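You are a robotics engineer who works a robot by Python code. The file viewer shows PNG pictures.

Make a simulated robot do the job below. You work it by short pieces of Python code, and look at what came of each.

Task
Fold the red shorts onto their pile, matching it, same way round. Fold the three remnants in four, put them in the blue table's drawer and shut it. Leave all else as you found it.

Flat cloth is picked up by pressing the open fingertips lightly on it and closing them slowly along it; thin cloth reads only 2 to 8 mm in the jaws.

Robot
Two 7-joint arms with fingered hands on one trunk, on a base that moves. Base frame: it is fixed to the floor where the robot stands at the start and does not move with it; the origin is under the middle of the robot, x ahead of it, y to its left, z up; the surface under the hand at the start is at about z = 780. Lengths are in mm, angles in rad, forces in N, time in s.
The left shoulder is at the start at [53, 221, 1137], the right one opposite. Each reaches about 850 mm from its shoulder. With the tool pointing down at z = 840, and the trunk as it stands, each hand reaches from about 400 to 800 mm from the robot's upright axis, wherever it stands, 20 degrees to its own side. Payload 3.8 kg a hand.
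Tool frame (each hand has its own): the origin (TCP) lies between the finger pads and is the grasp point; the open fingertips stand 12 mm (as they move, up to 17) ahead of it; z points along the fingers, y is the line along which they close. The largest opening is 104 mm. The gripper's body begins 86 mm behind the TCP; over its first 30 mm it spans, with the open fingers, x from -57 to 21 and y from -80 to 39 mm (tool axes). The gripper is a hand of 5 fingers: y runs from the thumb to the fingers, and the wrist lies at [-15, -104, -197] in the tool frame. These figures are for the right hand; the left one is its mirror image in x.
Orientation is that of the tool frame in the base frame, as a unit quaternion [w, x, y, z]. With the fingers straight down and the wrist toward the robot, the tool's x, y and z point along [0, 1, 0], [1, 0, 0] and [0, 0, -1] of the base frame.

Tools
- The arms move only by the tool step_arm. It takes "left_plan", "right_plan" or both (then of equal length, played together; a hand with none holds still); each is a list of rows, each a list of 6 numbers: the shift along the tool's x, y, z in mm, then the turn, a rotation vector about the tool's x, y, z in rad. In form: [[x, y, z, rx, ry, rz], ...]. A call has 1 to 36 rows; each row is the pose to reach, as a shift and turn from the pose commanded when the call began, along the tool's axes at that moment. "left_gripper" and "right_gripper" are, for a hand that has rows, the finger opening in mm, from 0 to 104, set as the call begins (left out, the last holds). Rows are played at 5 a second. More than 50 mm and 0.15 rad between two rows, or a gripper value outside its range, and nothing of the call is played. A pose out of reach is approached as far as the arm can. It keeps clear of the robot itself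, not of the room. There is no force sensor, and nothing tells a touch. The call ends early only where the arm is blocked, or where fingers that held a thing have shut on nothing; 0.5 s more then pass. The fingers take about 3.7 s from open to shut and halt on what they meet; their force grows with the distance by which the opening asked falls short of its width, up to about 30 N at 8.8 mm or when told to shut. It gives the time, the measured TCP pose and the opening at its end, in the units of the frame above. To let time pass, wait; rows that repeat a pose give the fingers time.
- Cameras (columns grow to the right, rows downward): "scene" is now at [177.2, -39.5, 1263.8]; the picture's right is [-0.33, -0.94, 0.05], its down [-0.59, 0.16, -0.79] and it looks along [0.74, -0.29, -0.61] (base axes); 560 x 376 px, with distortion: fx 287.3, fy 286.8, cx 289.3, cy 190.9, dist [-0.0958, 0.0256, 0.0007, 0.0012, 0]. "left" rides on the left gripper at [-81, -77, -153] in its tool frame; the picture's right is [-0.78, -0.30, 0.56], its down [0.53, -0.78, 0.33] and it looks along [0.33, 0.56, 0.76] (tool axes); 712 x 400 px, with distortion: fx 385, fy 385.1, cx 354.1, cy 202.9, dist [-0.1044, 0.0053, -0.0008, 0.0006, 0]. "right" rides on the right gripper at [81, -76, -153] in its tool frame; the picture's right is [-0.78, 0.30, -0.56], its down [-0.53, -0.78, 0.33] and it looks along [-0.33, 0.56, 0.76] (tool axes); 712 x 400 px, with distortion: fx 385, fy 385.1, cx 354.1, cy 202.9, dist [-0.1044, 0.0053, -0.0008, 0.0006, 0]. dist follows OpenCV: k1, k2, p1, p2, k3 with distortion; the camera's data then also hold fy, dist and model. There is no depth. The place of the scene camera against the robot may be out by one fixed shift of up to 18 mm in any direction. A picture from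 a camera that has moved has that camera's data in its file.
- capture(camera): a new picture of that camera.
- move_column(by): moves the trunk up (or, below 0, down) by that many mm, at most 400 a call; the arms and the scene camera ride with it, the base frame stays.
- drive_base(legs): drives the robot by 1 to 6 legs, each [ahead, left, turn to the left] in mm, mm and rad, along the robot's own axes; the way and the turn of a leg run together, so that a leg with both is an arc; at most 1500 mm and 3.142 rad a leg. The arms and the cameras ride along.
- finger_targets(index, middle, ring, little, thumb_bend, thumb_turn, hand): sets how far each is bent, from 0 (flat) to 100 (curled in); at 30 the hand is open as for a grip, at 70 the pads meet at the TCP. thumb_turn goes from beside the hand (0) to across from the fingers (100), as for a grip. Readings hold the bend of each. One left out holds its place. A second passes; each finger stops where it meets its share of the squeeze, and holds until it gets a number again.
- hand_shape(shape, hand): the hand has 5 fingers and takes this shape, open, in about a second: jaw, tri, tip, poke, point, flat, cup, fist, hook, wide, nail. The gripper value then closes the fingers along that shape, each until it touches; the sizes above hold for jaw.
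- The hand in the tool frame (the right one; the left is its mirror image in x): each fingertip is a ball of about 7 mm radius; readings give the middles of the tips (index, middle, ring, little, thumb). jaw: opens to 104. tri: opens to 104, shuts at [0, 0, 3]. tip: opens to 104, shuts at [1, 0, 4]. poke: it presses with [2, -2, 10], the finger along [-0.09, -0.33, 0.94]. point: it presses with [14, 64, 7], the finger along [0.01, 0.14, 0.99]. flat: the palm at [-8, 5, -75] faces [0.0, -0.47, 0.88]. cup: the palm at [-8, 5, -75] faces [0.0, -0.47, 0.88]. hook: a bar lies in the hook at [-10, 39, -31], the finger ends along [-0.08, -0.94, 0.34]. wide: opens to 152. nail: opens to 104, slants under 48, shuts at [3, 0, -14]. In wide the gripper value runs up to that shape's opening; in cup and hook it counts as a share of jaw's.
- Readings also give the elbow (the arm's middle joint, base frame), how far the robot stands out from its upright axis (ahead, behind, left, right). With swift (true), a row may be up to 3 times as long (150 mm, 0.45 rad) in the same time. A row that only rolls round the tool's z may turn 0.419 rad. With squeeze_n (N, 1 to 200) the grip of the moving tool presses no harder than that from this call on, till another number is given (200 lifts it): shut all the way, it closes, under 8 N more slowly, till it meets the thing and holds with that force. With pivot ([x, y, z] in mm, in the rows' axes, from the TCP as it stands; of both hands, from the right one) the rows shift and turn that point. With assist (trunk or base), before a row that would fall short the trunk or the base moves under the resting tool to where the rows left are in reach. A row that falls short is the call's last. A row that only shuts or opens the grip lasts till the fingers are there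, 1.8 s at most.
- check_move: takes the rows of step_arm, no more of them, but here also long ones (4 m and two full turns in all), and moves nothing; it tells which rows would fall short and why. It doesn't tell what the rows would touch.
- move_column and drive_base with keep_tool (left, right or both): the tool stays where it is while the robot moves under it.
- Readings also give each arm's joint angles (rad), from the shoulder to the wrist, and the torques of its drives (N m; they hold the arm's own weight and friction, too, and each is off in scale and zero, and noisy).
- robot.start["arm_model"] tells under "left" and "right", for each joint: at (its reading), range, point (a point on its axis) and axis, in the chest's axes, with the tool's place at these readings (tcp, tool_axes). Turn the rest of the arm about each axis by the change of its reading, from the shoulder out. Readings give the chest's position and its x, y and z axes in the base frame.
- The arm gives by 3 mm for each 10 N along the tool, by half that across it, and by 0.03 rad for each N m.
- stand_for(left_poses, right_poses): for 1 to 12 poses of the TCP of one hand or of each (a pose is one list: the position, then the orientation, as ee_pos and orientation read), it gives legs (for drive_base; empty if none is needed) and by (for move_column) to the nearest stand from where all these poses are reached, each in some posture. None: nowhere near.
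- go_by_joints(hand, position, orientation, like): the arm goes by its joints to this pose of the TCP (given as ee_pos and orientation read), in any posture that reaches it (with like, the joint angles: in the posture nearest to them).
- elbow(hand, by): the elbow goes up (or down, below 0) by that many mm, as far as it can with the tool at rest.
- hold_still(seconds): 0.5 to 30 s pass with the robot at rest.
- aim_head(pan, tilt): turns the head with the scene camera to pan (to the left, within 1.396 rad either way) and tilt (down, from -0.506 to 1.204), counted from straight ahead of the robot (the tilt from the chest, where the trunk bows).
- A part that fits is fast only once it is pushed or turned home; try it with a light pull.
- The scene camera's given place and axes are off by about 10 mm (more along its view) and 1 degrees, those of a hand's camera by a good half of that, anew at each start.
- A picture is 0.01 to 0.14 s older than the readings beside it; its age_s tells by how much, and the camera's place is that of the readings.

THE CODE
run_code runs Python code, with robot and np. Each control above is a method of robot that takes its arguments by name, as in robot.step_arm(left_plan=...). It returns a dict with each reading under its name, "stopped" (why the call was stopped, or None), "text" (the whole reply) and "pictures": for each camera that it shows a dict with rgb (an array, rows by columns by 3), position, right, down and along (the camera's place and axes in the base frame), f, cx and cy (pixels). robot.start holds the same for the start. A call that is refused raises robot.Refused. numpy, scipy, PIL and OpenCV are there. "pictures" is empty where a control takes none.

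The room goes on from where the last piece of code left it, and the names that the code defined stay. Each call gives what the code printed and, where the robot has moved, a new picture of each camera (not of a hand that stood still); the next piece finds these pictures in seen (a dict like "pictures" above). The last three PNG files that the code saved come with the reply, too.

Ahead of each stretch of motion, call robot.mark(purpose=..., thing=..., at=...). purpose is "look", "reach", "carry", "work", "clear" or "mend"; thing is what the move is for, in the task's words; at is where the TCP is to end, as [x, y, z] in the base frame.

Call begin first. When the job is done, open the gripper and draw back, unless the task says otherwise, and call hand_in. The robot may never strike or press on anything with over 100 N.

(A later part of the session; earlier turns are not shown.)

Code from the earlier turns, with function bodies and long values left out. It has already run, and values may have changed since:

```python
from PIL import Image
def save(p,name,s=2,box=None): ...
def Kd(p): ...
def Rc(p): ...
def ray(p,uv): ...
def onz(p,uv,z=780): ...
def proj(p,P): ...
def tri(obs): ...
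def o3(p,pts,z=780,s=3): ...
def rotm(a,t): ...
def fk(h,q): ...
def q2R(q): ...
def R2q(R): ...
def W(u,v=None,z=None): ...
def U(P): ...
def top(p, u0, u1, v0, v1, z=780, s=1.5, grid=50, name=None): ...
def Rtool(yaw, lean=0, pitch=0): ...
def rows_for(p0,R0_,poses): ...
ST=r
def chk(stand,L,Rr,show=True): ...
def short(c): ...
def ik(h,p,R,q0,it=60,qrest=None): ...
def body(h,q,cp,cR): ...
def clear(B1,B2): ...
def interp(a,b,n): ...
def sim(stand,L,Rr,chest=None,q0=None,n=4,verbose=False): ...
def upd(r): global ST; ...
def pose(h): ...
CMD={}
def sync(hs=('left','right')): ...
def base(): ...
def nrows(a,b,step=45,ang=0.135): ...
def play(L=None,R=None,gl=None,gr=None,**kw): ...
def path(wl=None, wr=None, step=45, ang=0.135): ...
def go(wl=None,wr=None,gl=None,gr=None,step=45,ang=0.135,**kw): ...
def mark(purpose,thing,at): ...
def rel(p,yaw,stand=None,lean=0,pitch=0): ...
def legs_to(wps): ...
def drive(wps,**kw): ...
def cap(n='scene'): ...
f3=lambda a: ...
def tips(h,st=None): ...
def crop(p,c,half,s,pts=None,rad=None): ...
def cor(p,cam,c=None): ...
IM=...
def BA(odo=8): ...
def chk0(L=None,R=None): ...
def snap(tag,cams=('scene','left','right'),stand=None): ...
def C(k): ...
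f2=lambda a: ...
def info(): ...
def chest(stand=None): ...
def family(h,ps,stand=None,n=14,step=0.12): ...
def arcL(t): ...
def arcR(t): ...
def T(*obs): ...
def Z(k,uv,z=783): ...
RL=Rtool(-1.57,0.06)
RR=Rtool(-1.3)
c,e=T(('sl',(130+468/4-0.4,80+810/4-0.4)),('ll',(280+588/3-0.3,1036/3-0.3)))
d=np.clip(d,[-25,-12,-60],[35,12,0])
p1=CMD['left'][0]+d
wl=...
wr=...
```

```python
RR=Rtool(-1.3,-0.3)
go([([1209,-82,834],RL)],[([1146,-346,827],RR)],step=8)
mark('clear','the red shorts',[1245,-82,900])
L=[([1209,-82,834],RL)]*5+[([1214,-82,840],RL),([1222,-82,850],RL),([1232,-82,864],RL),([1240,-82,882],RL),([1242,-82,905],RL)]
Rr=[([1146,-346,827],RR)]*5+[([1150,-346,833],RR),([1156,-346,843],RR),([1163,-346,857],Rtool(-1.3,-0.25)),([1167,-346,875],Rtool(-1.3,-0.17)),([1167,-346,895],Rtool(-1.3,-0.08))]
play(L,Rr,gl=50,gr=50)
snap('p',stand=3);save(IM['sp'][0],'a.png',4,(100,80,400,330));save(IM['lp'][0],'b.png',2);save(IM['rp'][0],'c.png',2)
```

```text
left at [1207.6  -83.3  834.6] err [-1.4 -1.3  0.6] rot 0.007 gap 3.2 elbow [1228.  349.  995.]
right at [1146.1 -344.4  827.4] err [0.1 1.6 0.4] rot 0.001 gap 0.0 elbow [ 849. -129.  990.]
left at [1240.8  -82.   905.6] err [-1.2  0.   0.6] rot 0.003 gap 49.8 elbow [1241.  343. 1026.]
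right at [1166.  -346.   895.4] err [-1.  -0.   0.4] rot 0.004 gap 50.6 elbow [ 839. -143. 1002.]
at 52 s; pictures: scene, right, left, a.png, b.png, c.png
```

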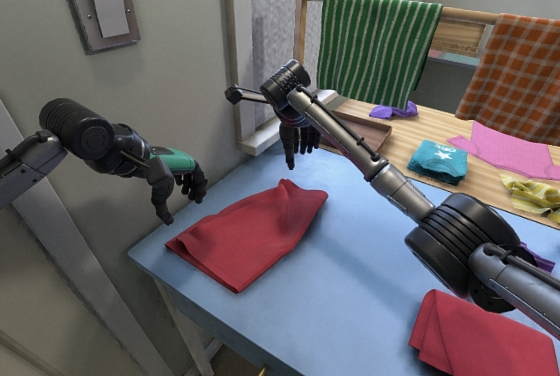

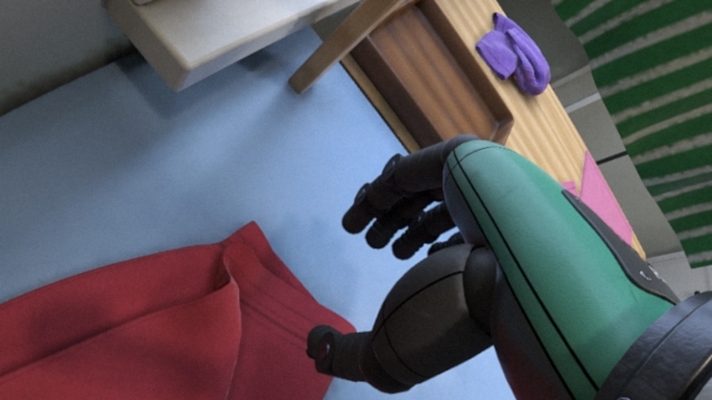

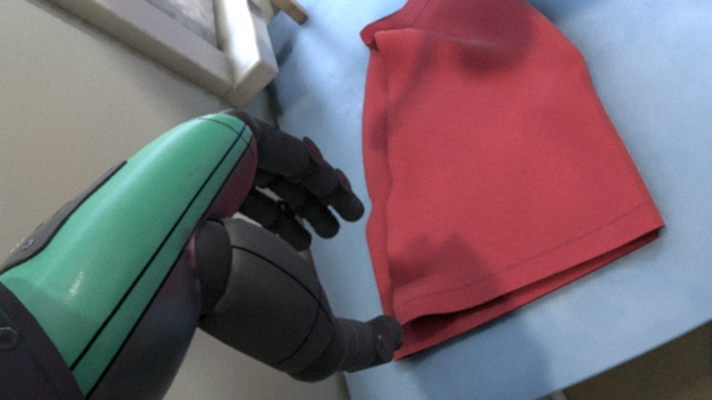

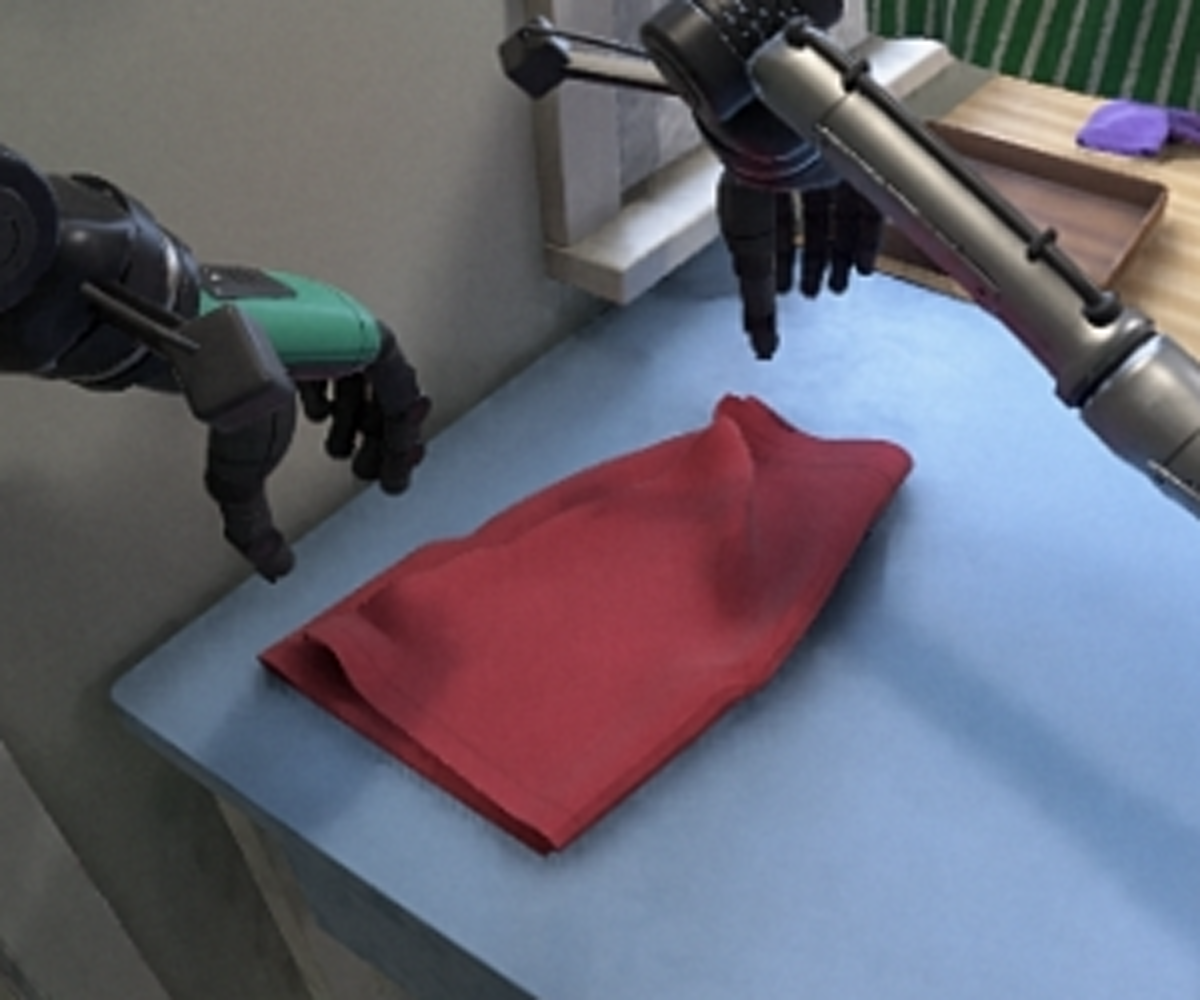

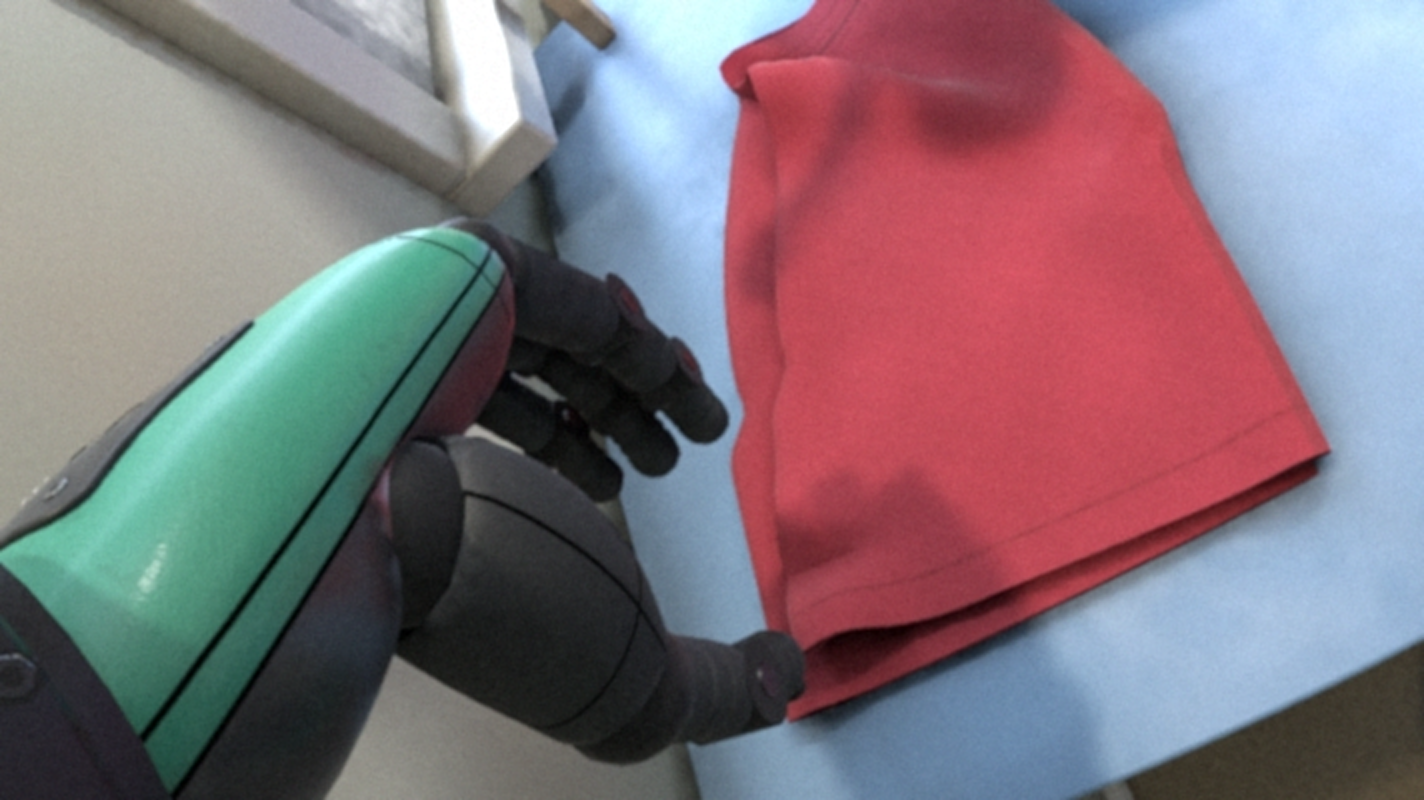

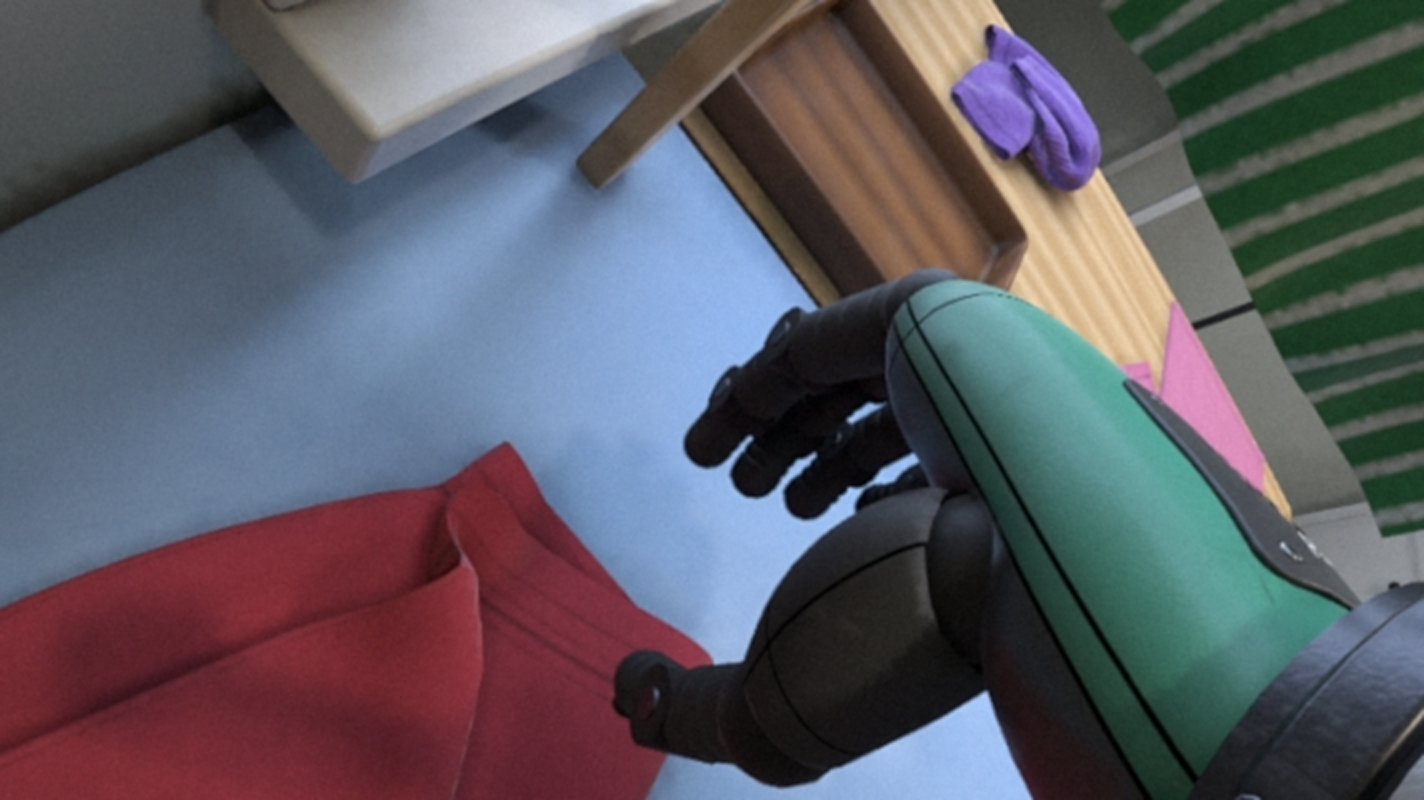

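```python
top(C('sp'),1000,1360,-440,0,z=790,s=2.5,grid=20,name='a.png');top(C('rp'),1000,1360,-440,-200,z=790,s=3.5,grid=20,name='b.png')
a=top(C('s0'),560,880,-300,0,z=803,s=2.2,grid=20);b=top(C('l0'),560,880,-300,0,z=803,s=2.2,grid=20);c=top(C('r0'),560,880,-300,0,z=803,s=2.2,grid=20);d=top(C('sd'),560,880,-300,0,z=803,s=2.2,grid=20)
Image.fromarray(np.vstack([np.hstack([a,b]),np.hstack([c,d])])).save('c.png')
g=lambda x,y:(100+x/4-0.4,80+y/4-0.4)
print('ridge',T(('sp',g(730,414)),('lp',f2((750,68))),('rp',f2((470,565)))))
print('wcorner',T(('sp',g(728,394)),('lp',f2((722,66)))), Z('rp',f2((507,441)),795))
print('wfold',T(('sp',g(914,460)),('rp',f2((712,658)))))
```

```text
ridge (array([1190.8, -335.3,  812.7]), [2.8, 2.9, 1.1])
wcorner (array([1205.6, -361.1,  806.3]), [1.8, 1.8]) [[1206.8 -382.9  795. ]]
wfold (array([1085.5, -386.2,  789.9]), [0.4, 0.4])
at 52 s; pictures: a.png, b.png, c.png
```

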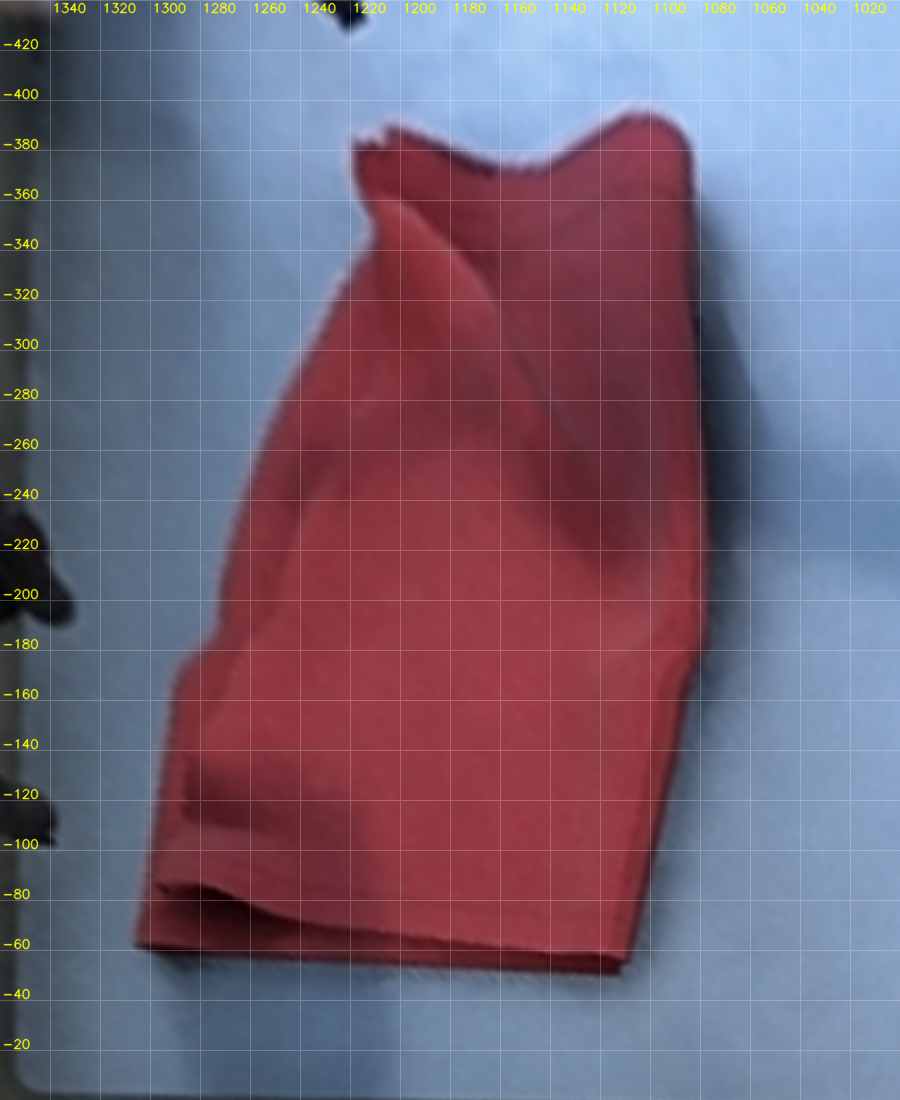

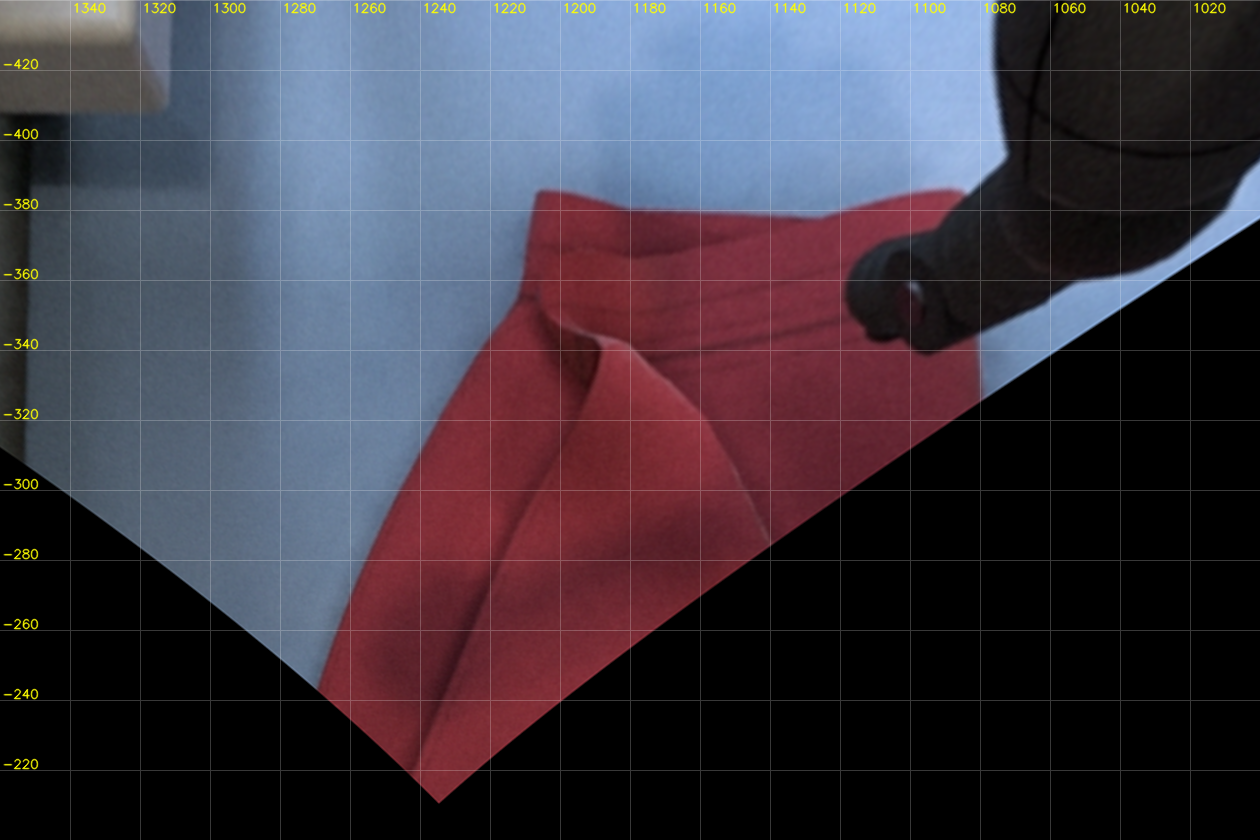

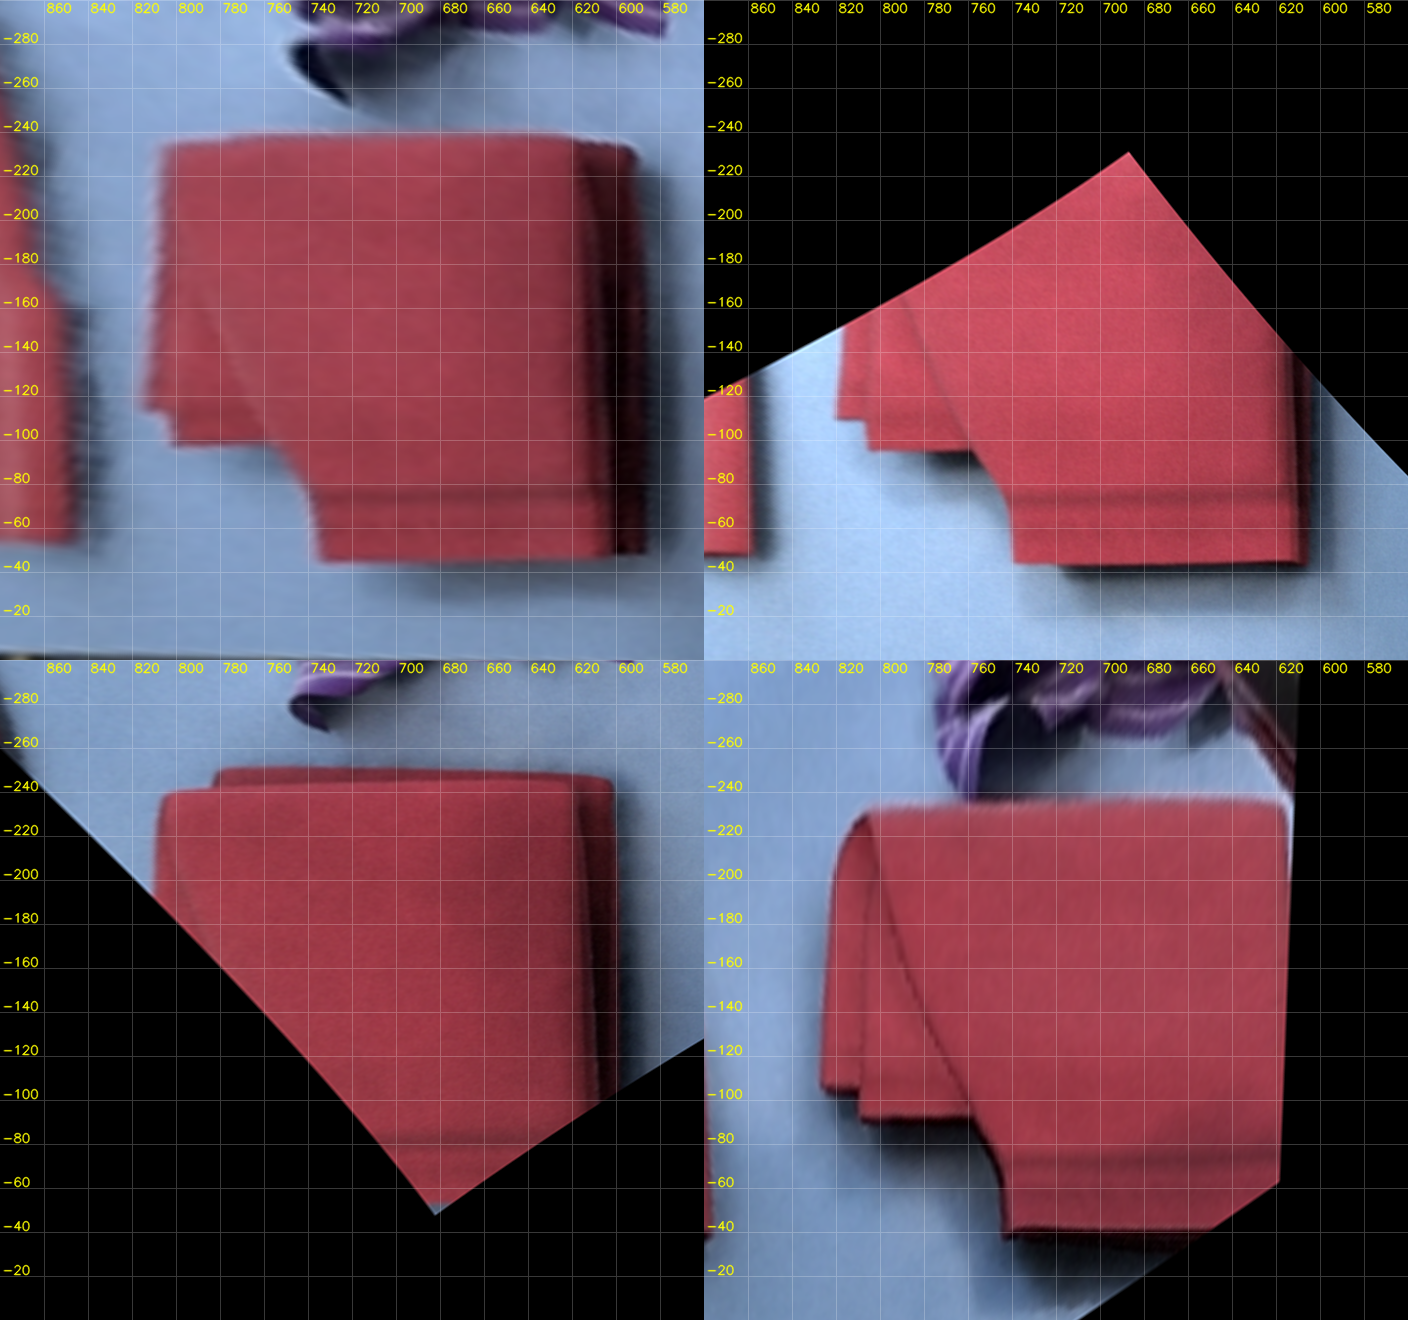

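```python
def at_tip(P,Rm,tip): return np.array(P,float)+[0,0,7]-Rm@np.array(tip,float)
print(ST['right_fingertips'],ST['left_fingertips'])
RL=Rtool(-1.57,0.0,0.06);RR=Rtool(-1.35,0,0.28)
tR=np.array(ST['right_fingertips'][0]);tL=np.array(ST['left_fingertips'][1])
r0=at_tip([1190,-356,782],RR,tR);l0=at_tip([1268,-92,782],RL,tL);print(r0,l0)
wl=[(l0+[0,0,30],RL),(l0,RL),(l0+[10,17,0],RL)];wr=[(r0+[0,-6,30],RR),(r0,RR),(r0+[5,-15,0],RR)]
print(chk0(wl,wr))
mark('work','the red shorts',r0+[5,-15,0])
go(wl[:2],wr[:2],step=[45,12]);info()
snap('q',stand=3);save(IM['rq'][0],'c.png',2)
```

```text
[[5.6, 32.4, 3.7], [-10.8, 31.9, 3.9], [-26.9, 33.0, -0.1], [-43.0, 34.3, -12.6], [-0.5, -33.0, 2.6]] [[-6.5, 31.7, 3.8], [11.0, 31.8, 3.7], [28.2, 31.4, -0.3], [43.3, 35.3, -11.2], [0.2, -32.8, 3.5]]
[1177.94 -327.84  801.51] [1256.97  -60.49  794.6 ]
OK
left at [1256.   -60.2  795.6] err [-1.   0.3  1. ] rot 0.002 gap 49.6 elbow [1229.  359.  991.]
right at [1177.7 -327.2  801.4] err [-0.2  0.7 -0.1] rot 0.005 gap 50.6 elbow [ 866. -124. 1000.]
left tq [14.95, -0.3, 8.08, 4.06, -0.04, 0.64, 0.07] bend [51.0, 51.0, 51.0, 50.0, 52.0, 100.0] tipz [783.  783.1 787.1 797.7 787. ]
right tq [17.39, 1.78, 2.36, 5.33, -0.3, 0.22, -0.02] bend [51.0, 51.0, 50.0, 51.0, 50.0, 100.0] tipz [782.  781.9 785.4 797.  800.9]
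at 54 s; pictures: scene, right, left, c.png
```

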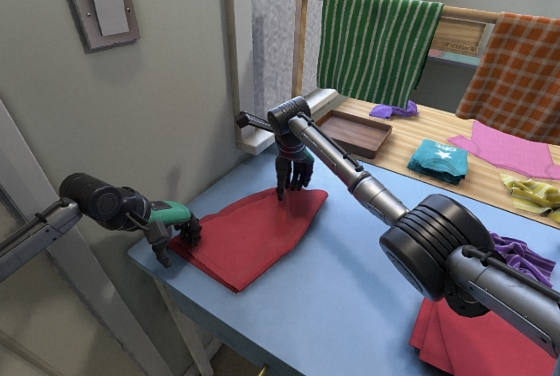

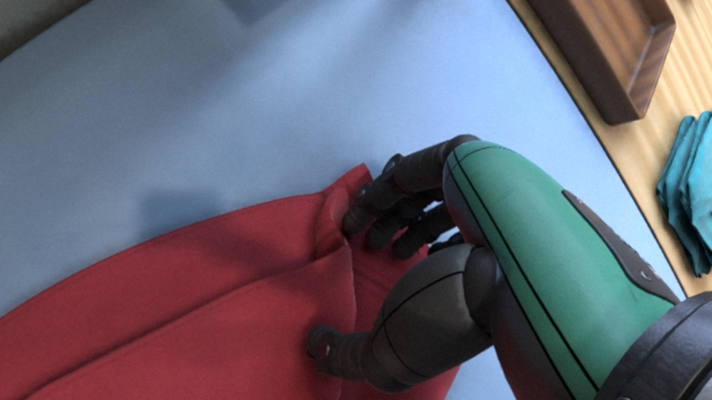

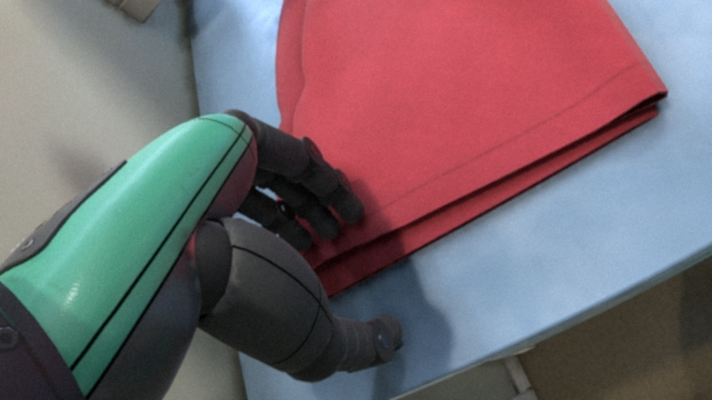

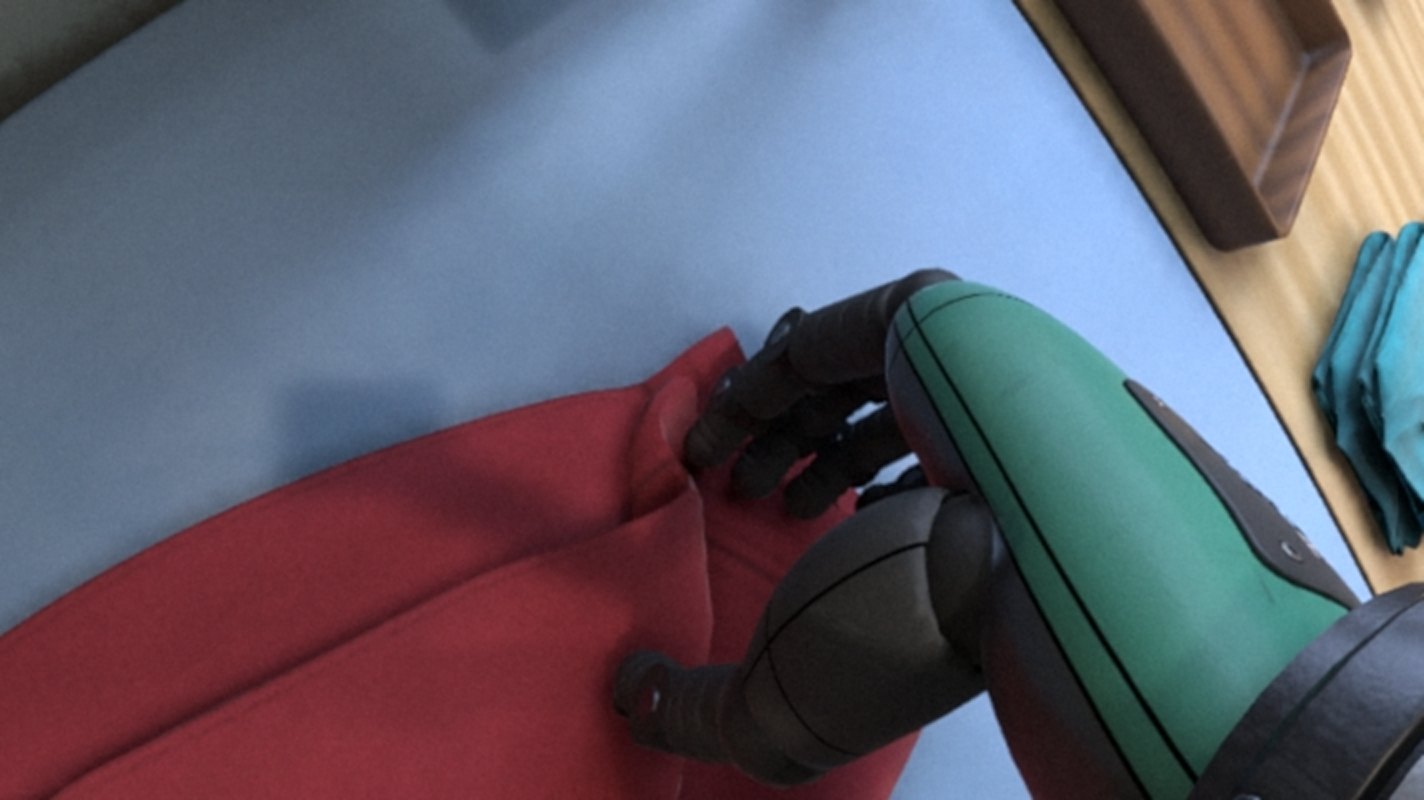

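```python
go([(l0+[11,17,0],RL)],[(r0+[5,-16,-1.5],RR)],step=5);info()
snap('r',stand=3);save(IM['rr'][0],'c.png',2);save(IM['sr'][0],'a.png',4,(100,80,400,330))
```

```text
left at [1267.1  -43.7  795.4] err [-0.8 -0.2  0.8] rot 0.002 gap 49.8 elbow [1233.  374.  992.]
right at [1182.4 -343.6  800. ] err [-0.6  0.3 -0. ] rot 0.004 gap 49.9 elbow [ 880. -124. 1018.]
left tq [14.95, 0.0, 8.05, 3.33, -0.08, 0.43, 0.03] bend [51.0, 51.0, 51.0, 50.0, 52.0, 100.0] tipz [783.  782.9 786.9 797.5 786.8]
right tq [17.84, 1.34, 1.88, 6.05, -0.51, 0.41, 0.07] bend [50.0, 51.0, 50.0, 51.0, 50.0, 100.0] tipz [779.9 780.7 783.9 795.5 799.6]
at 55 s; pictures: scene, right, left, c.png, a.png
```

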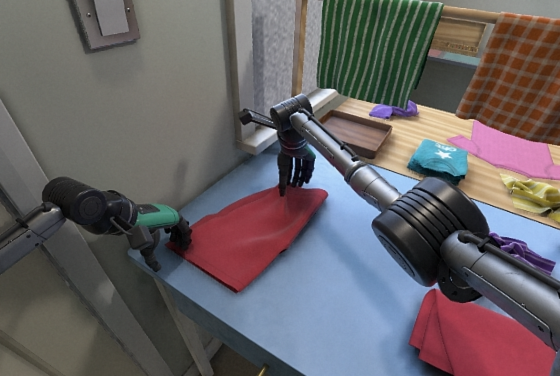

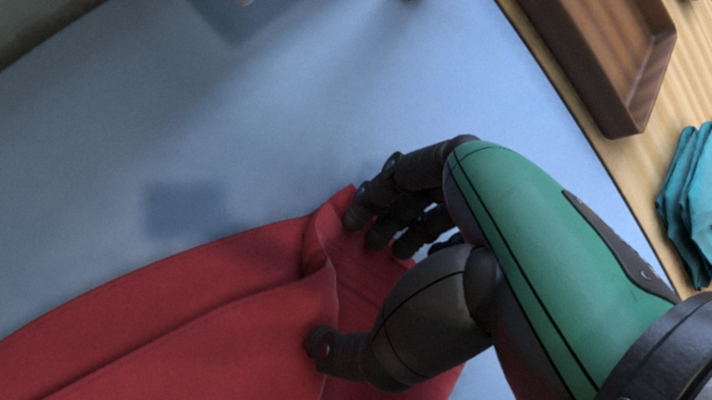

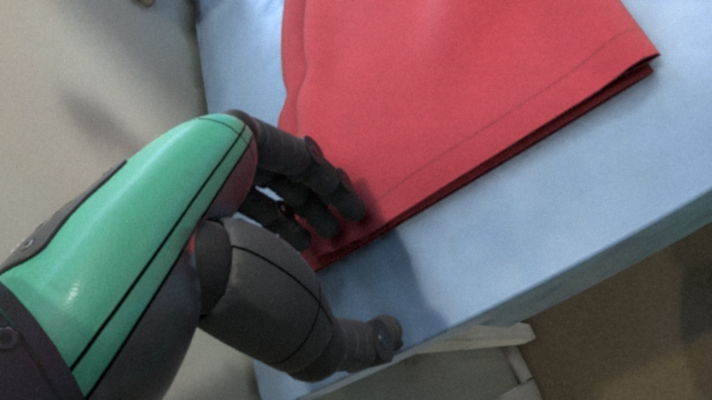

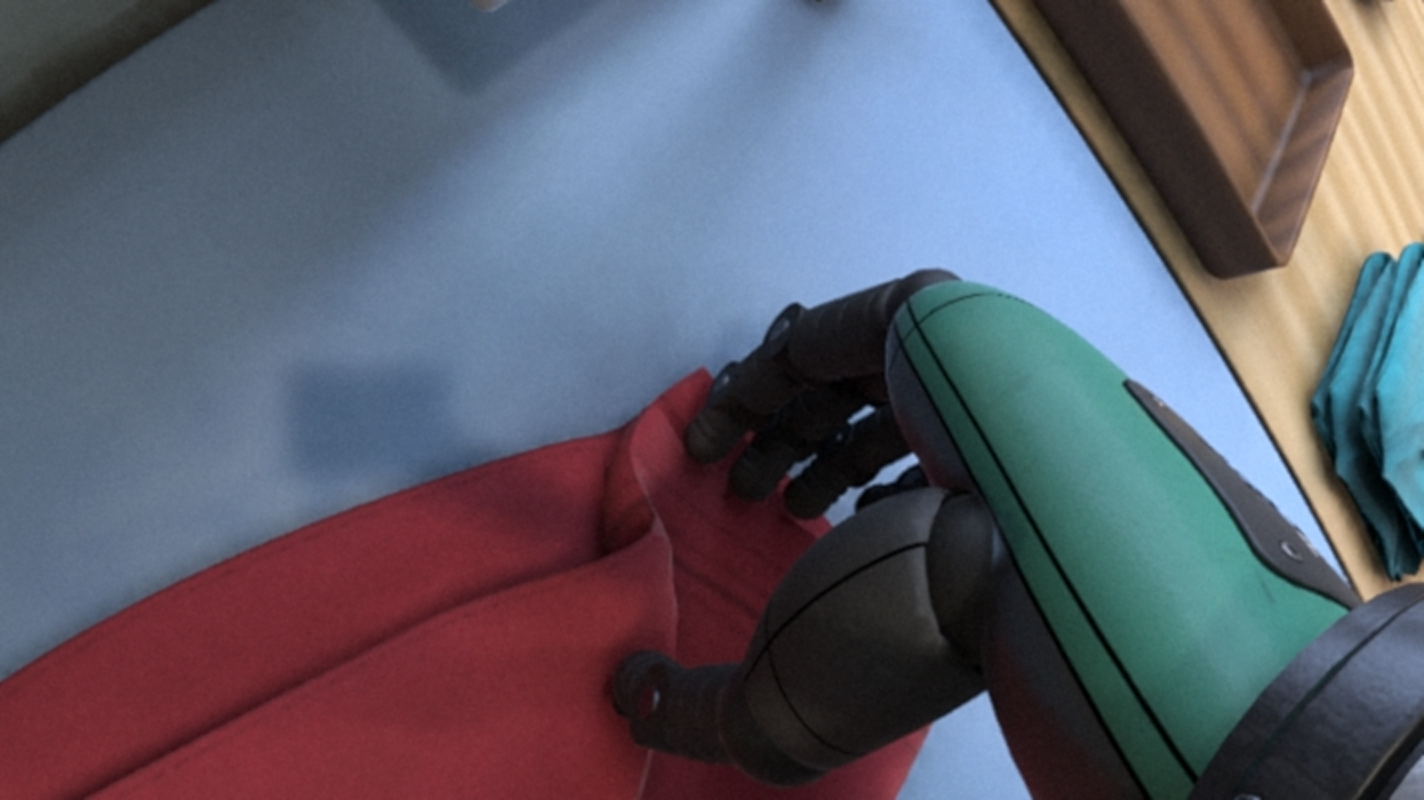

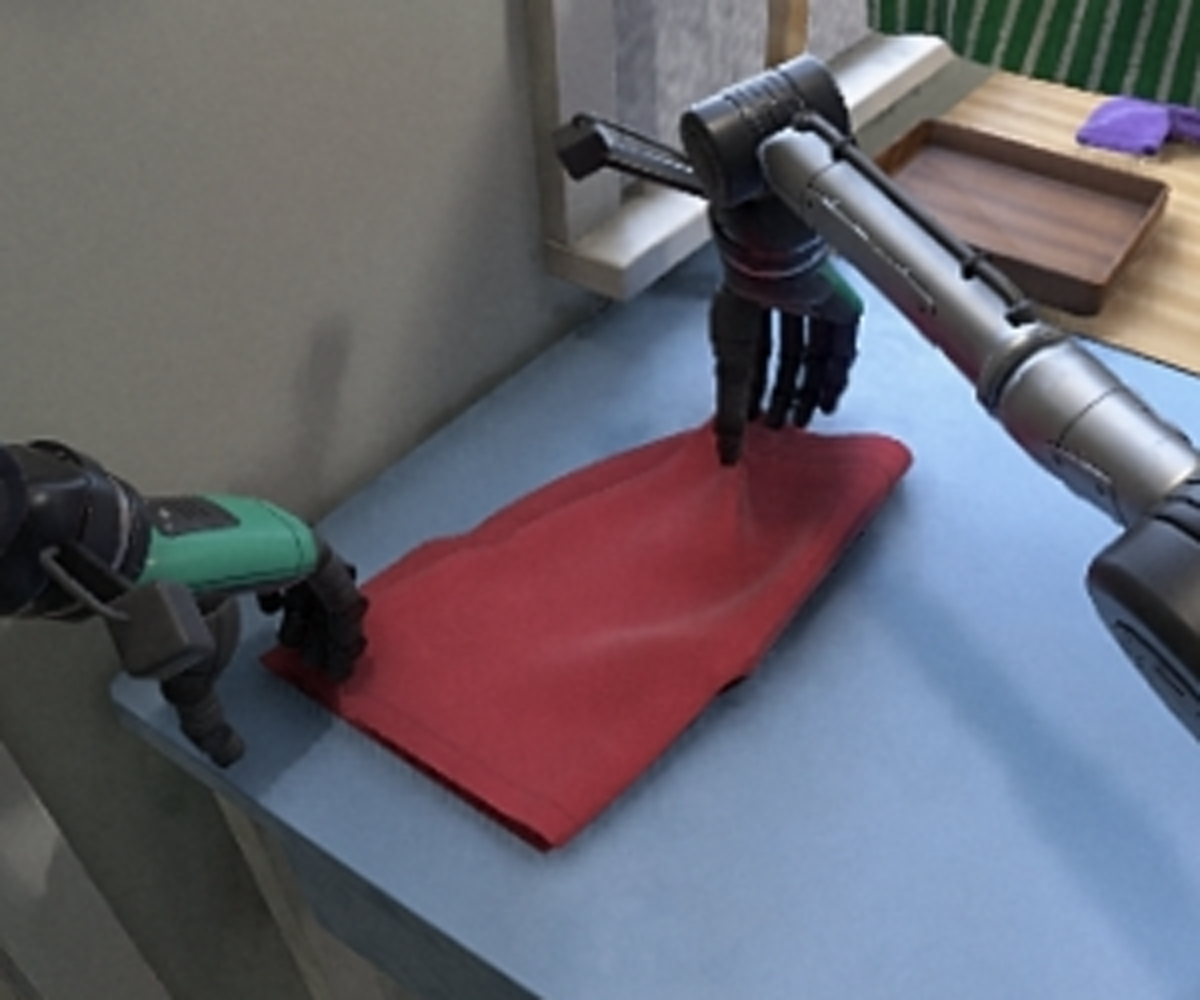

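```python
a=top(C('rr'),1080,1300,-420,-200,z=790,s=3.2,grid=20);b=top(C('rq'),1080,1300,-420,-200,z=790,s=3.2,grid=20)
Image.fromarray((255*(np.hstack([b,a])/255.)**0.7).astype(np.uint8)).save('a.png')
top(C('sr'),1000,1360,-440,0,z=786,s=2.5,grid=20,name='b.png')
```

```text
at 55 s; pictures: a.png, b.png
```

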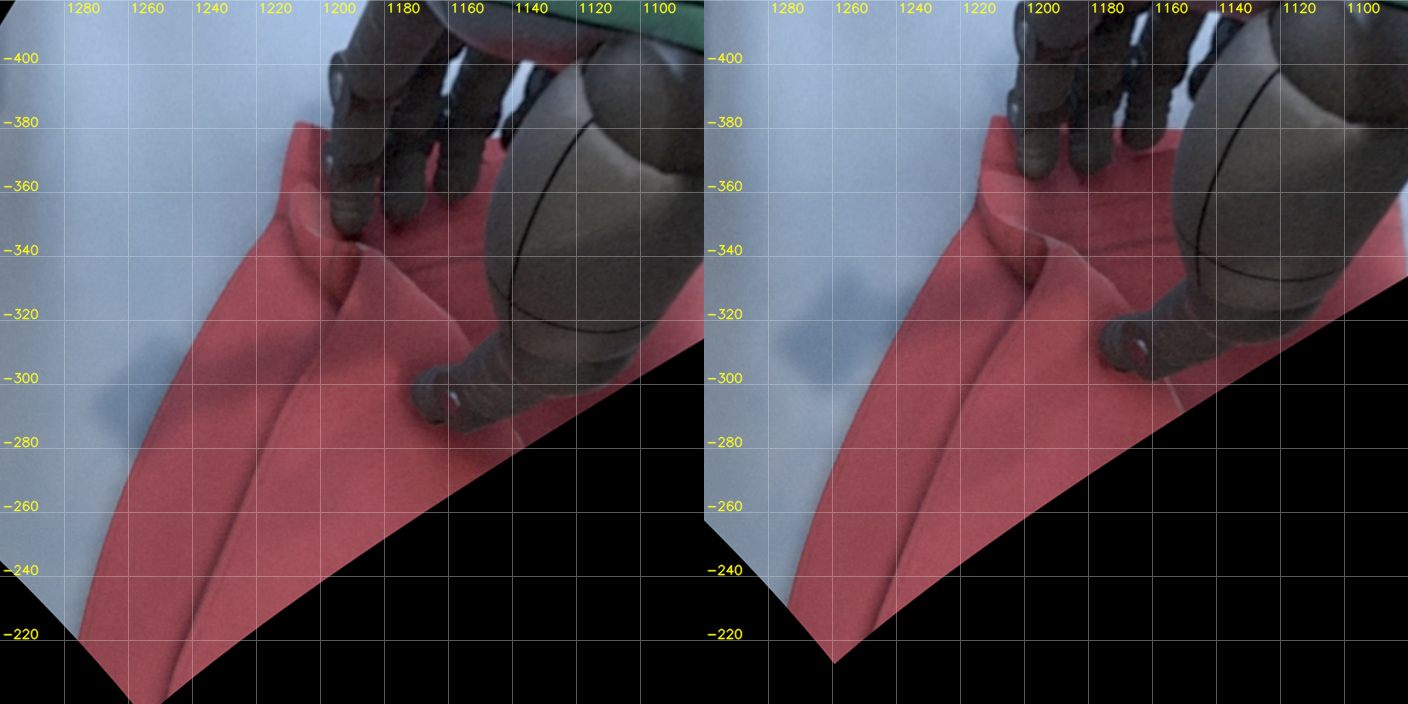

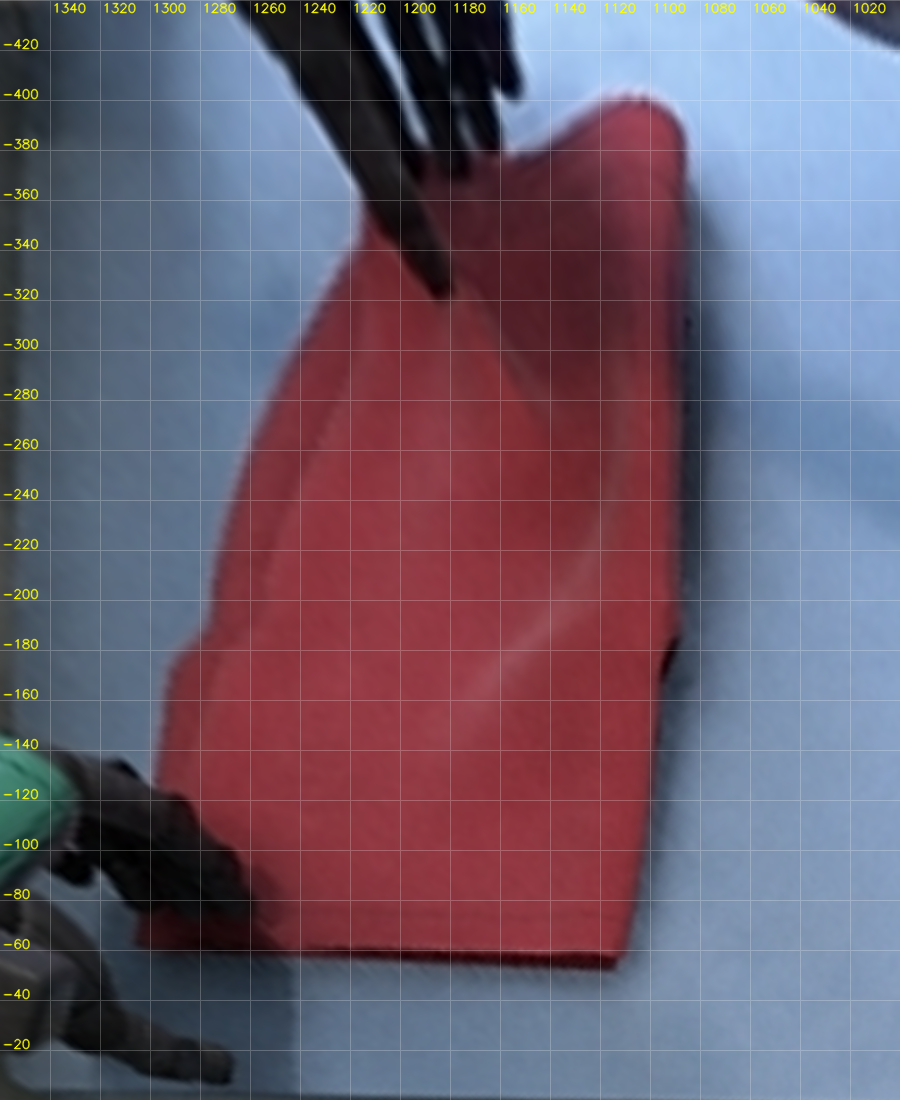

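```python
mark('mend','the red shorts',r0+[4,-20,-5])
play([(l0+[11,17,-1.5],RL)],[(r0+[4,-13,5],RR),(r0+[2,-3,4],RR),(r0+[2,-3,-2],RR),(r0+[2,-3,-5.5],RR),(r0+[2,-6,-5.5],RR),(r0+[3,-11,-5.5],RR),(r0+[3,-16,-5.5],RR),(r0+[4,-21,-5.5],RR)]);info()
snap('s',stand=3)
a=top(C('rs'),1080,1300,-420,-200,z=790,s=3.2,grid=20);b=top(C('rr'),1080,1300,-420,-200,z=790,s=3.2,grid=20)
Image.fromarray((255*(np.hstack([b,a])/255.)**0.7).astype(np.uint8)).save('a.png')
save(IM['ss'][0],'b.png',4,(100,80,400,330))
```

```text
left at [1266.8  -43.6  794.5] err [-1.2 -0.1  1.4] rot 0.004 gap 49.9 elbow [1232.  375.  991.]
right at [1181.8 -347.   797.7] err [-0.2  1.8  1.7] rot 0.007 gap 49.9 elbow [ 882. -123. 1021.]
left tq [14.22, 0.71, 7.59, 3.43, -0.07, 0.29, 0.0] bend [50.0, 51.0, 51.0, 50.0, 52.0, 100.0] tipz [782.1 782.  786.  796.7 785.8]
right tq [16.93, 3.58, 1.86, 5.3, -0.83, 0.44, 0.07] bend [52.0, 51.0, 51.0, 51.0, 50.0, 100.0] tipz [779.4 778.1 781.6 793.2 797.2]
at 57 s; pictures: scene, right, a.png, b.png
```

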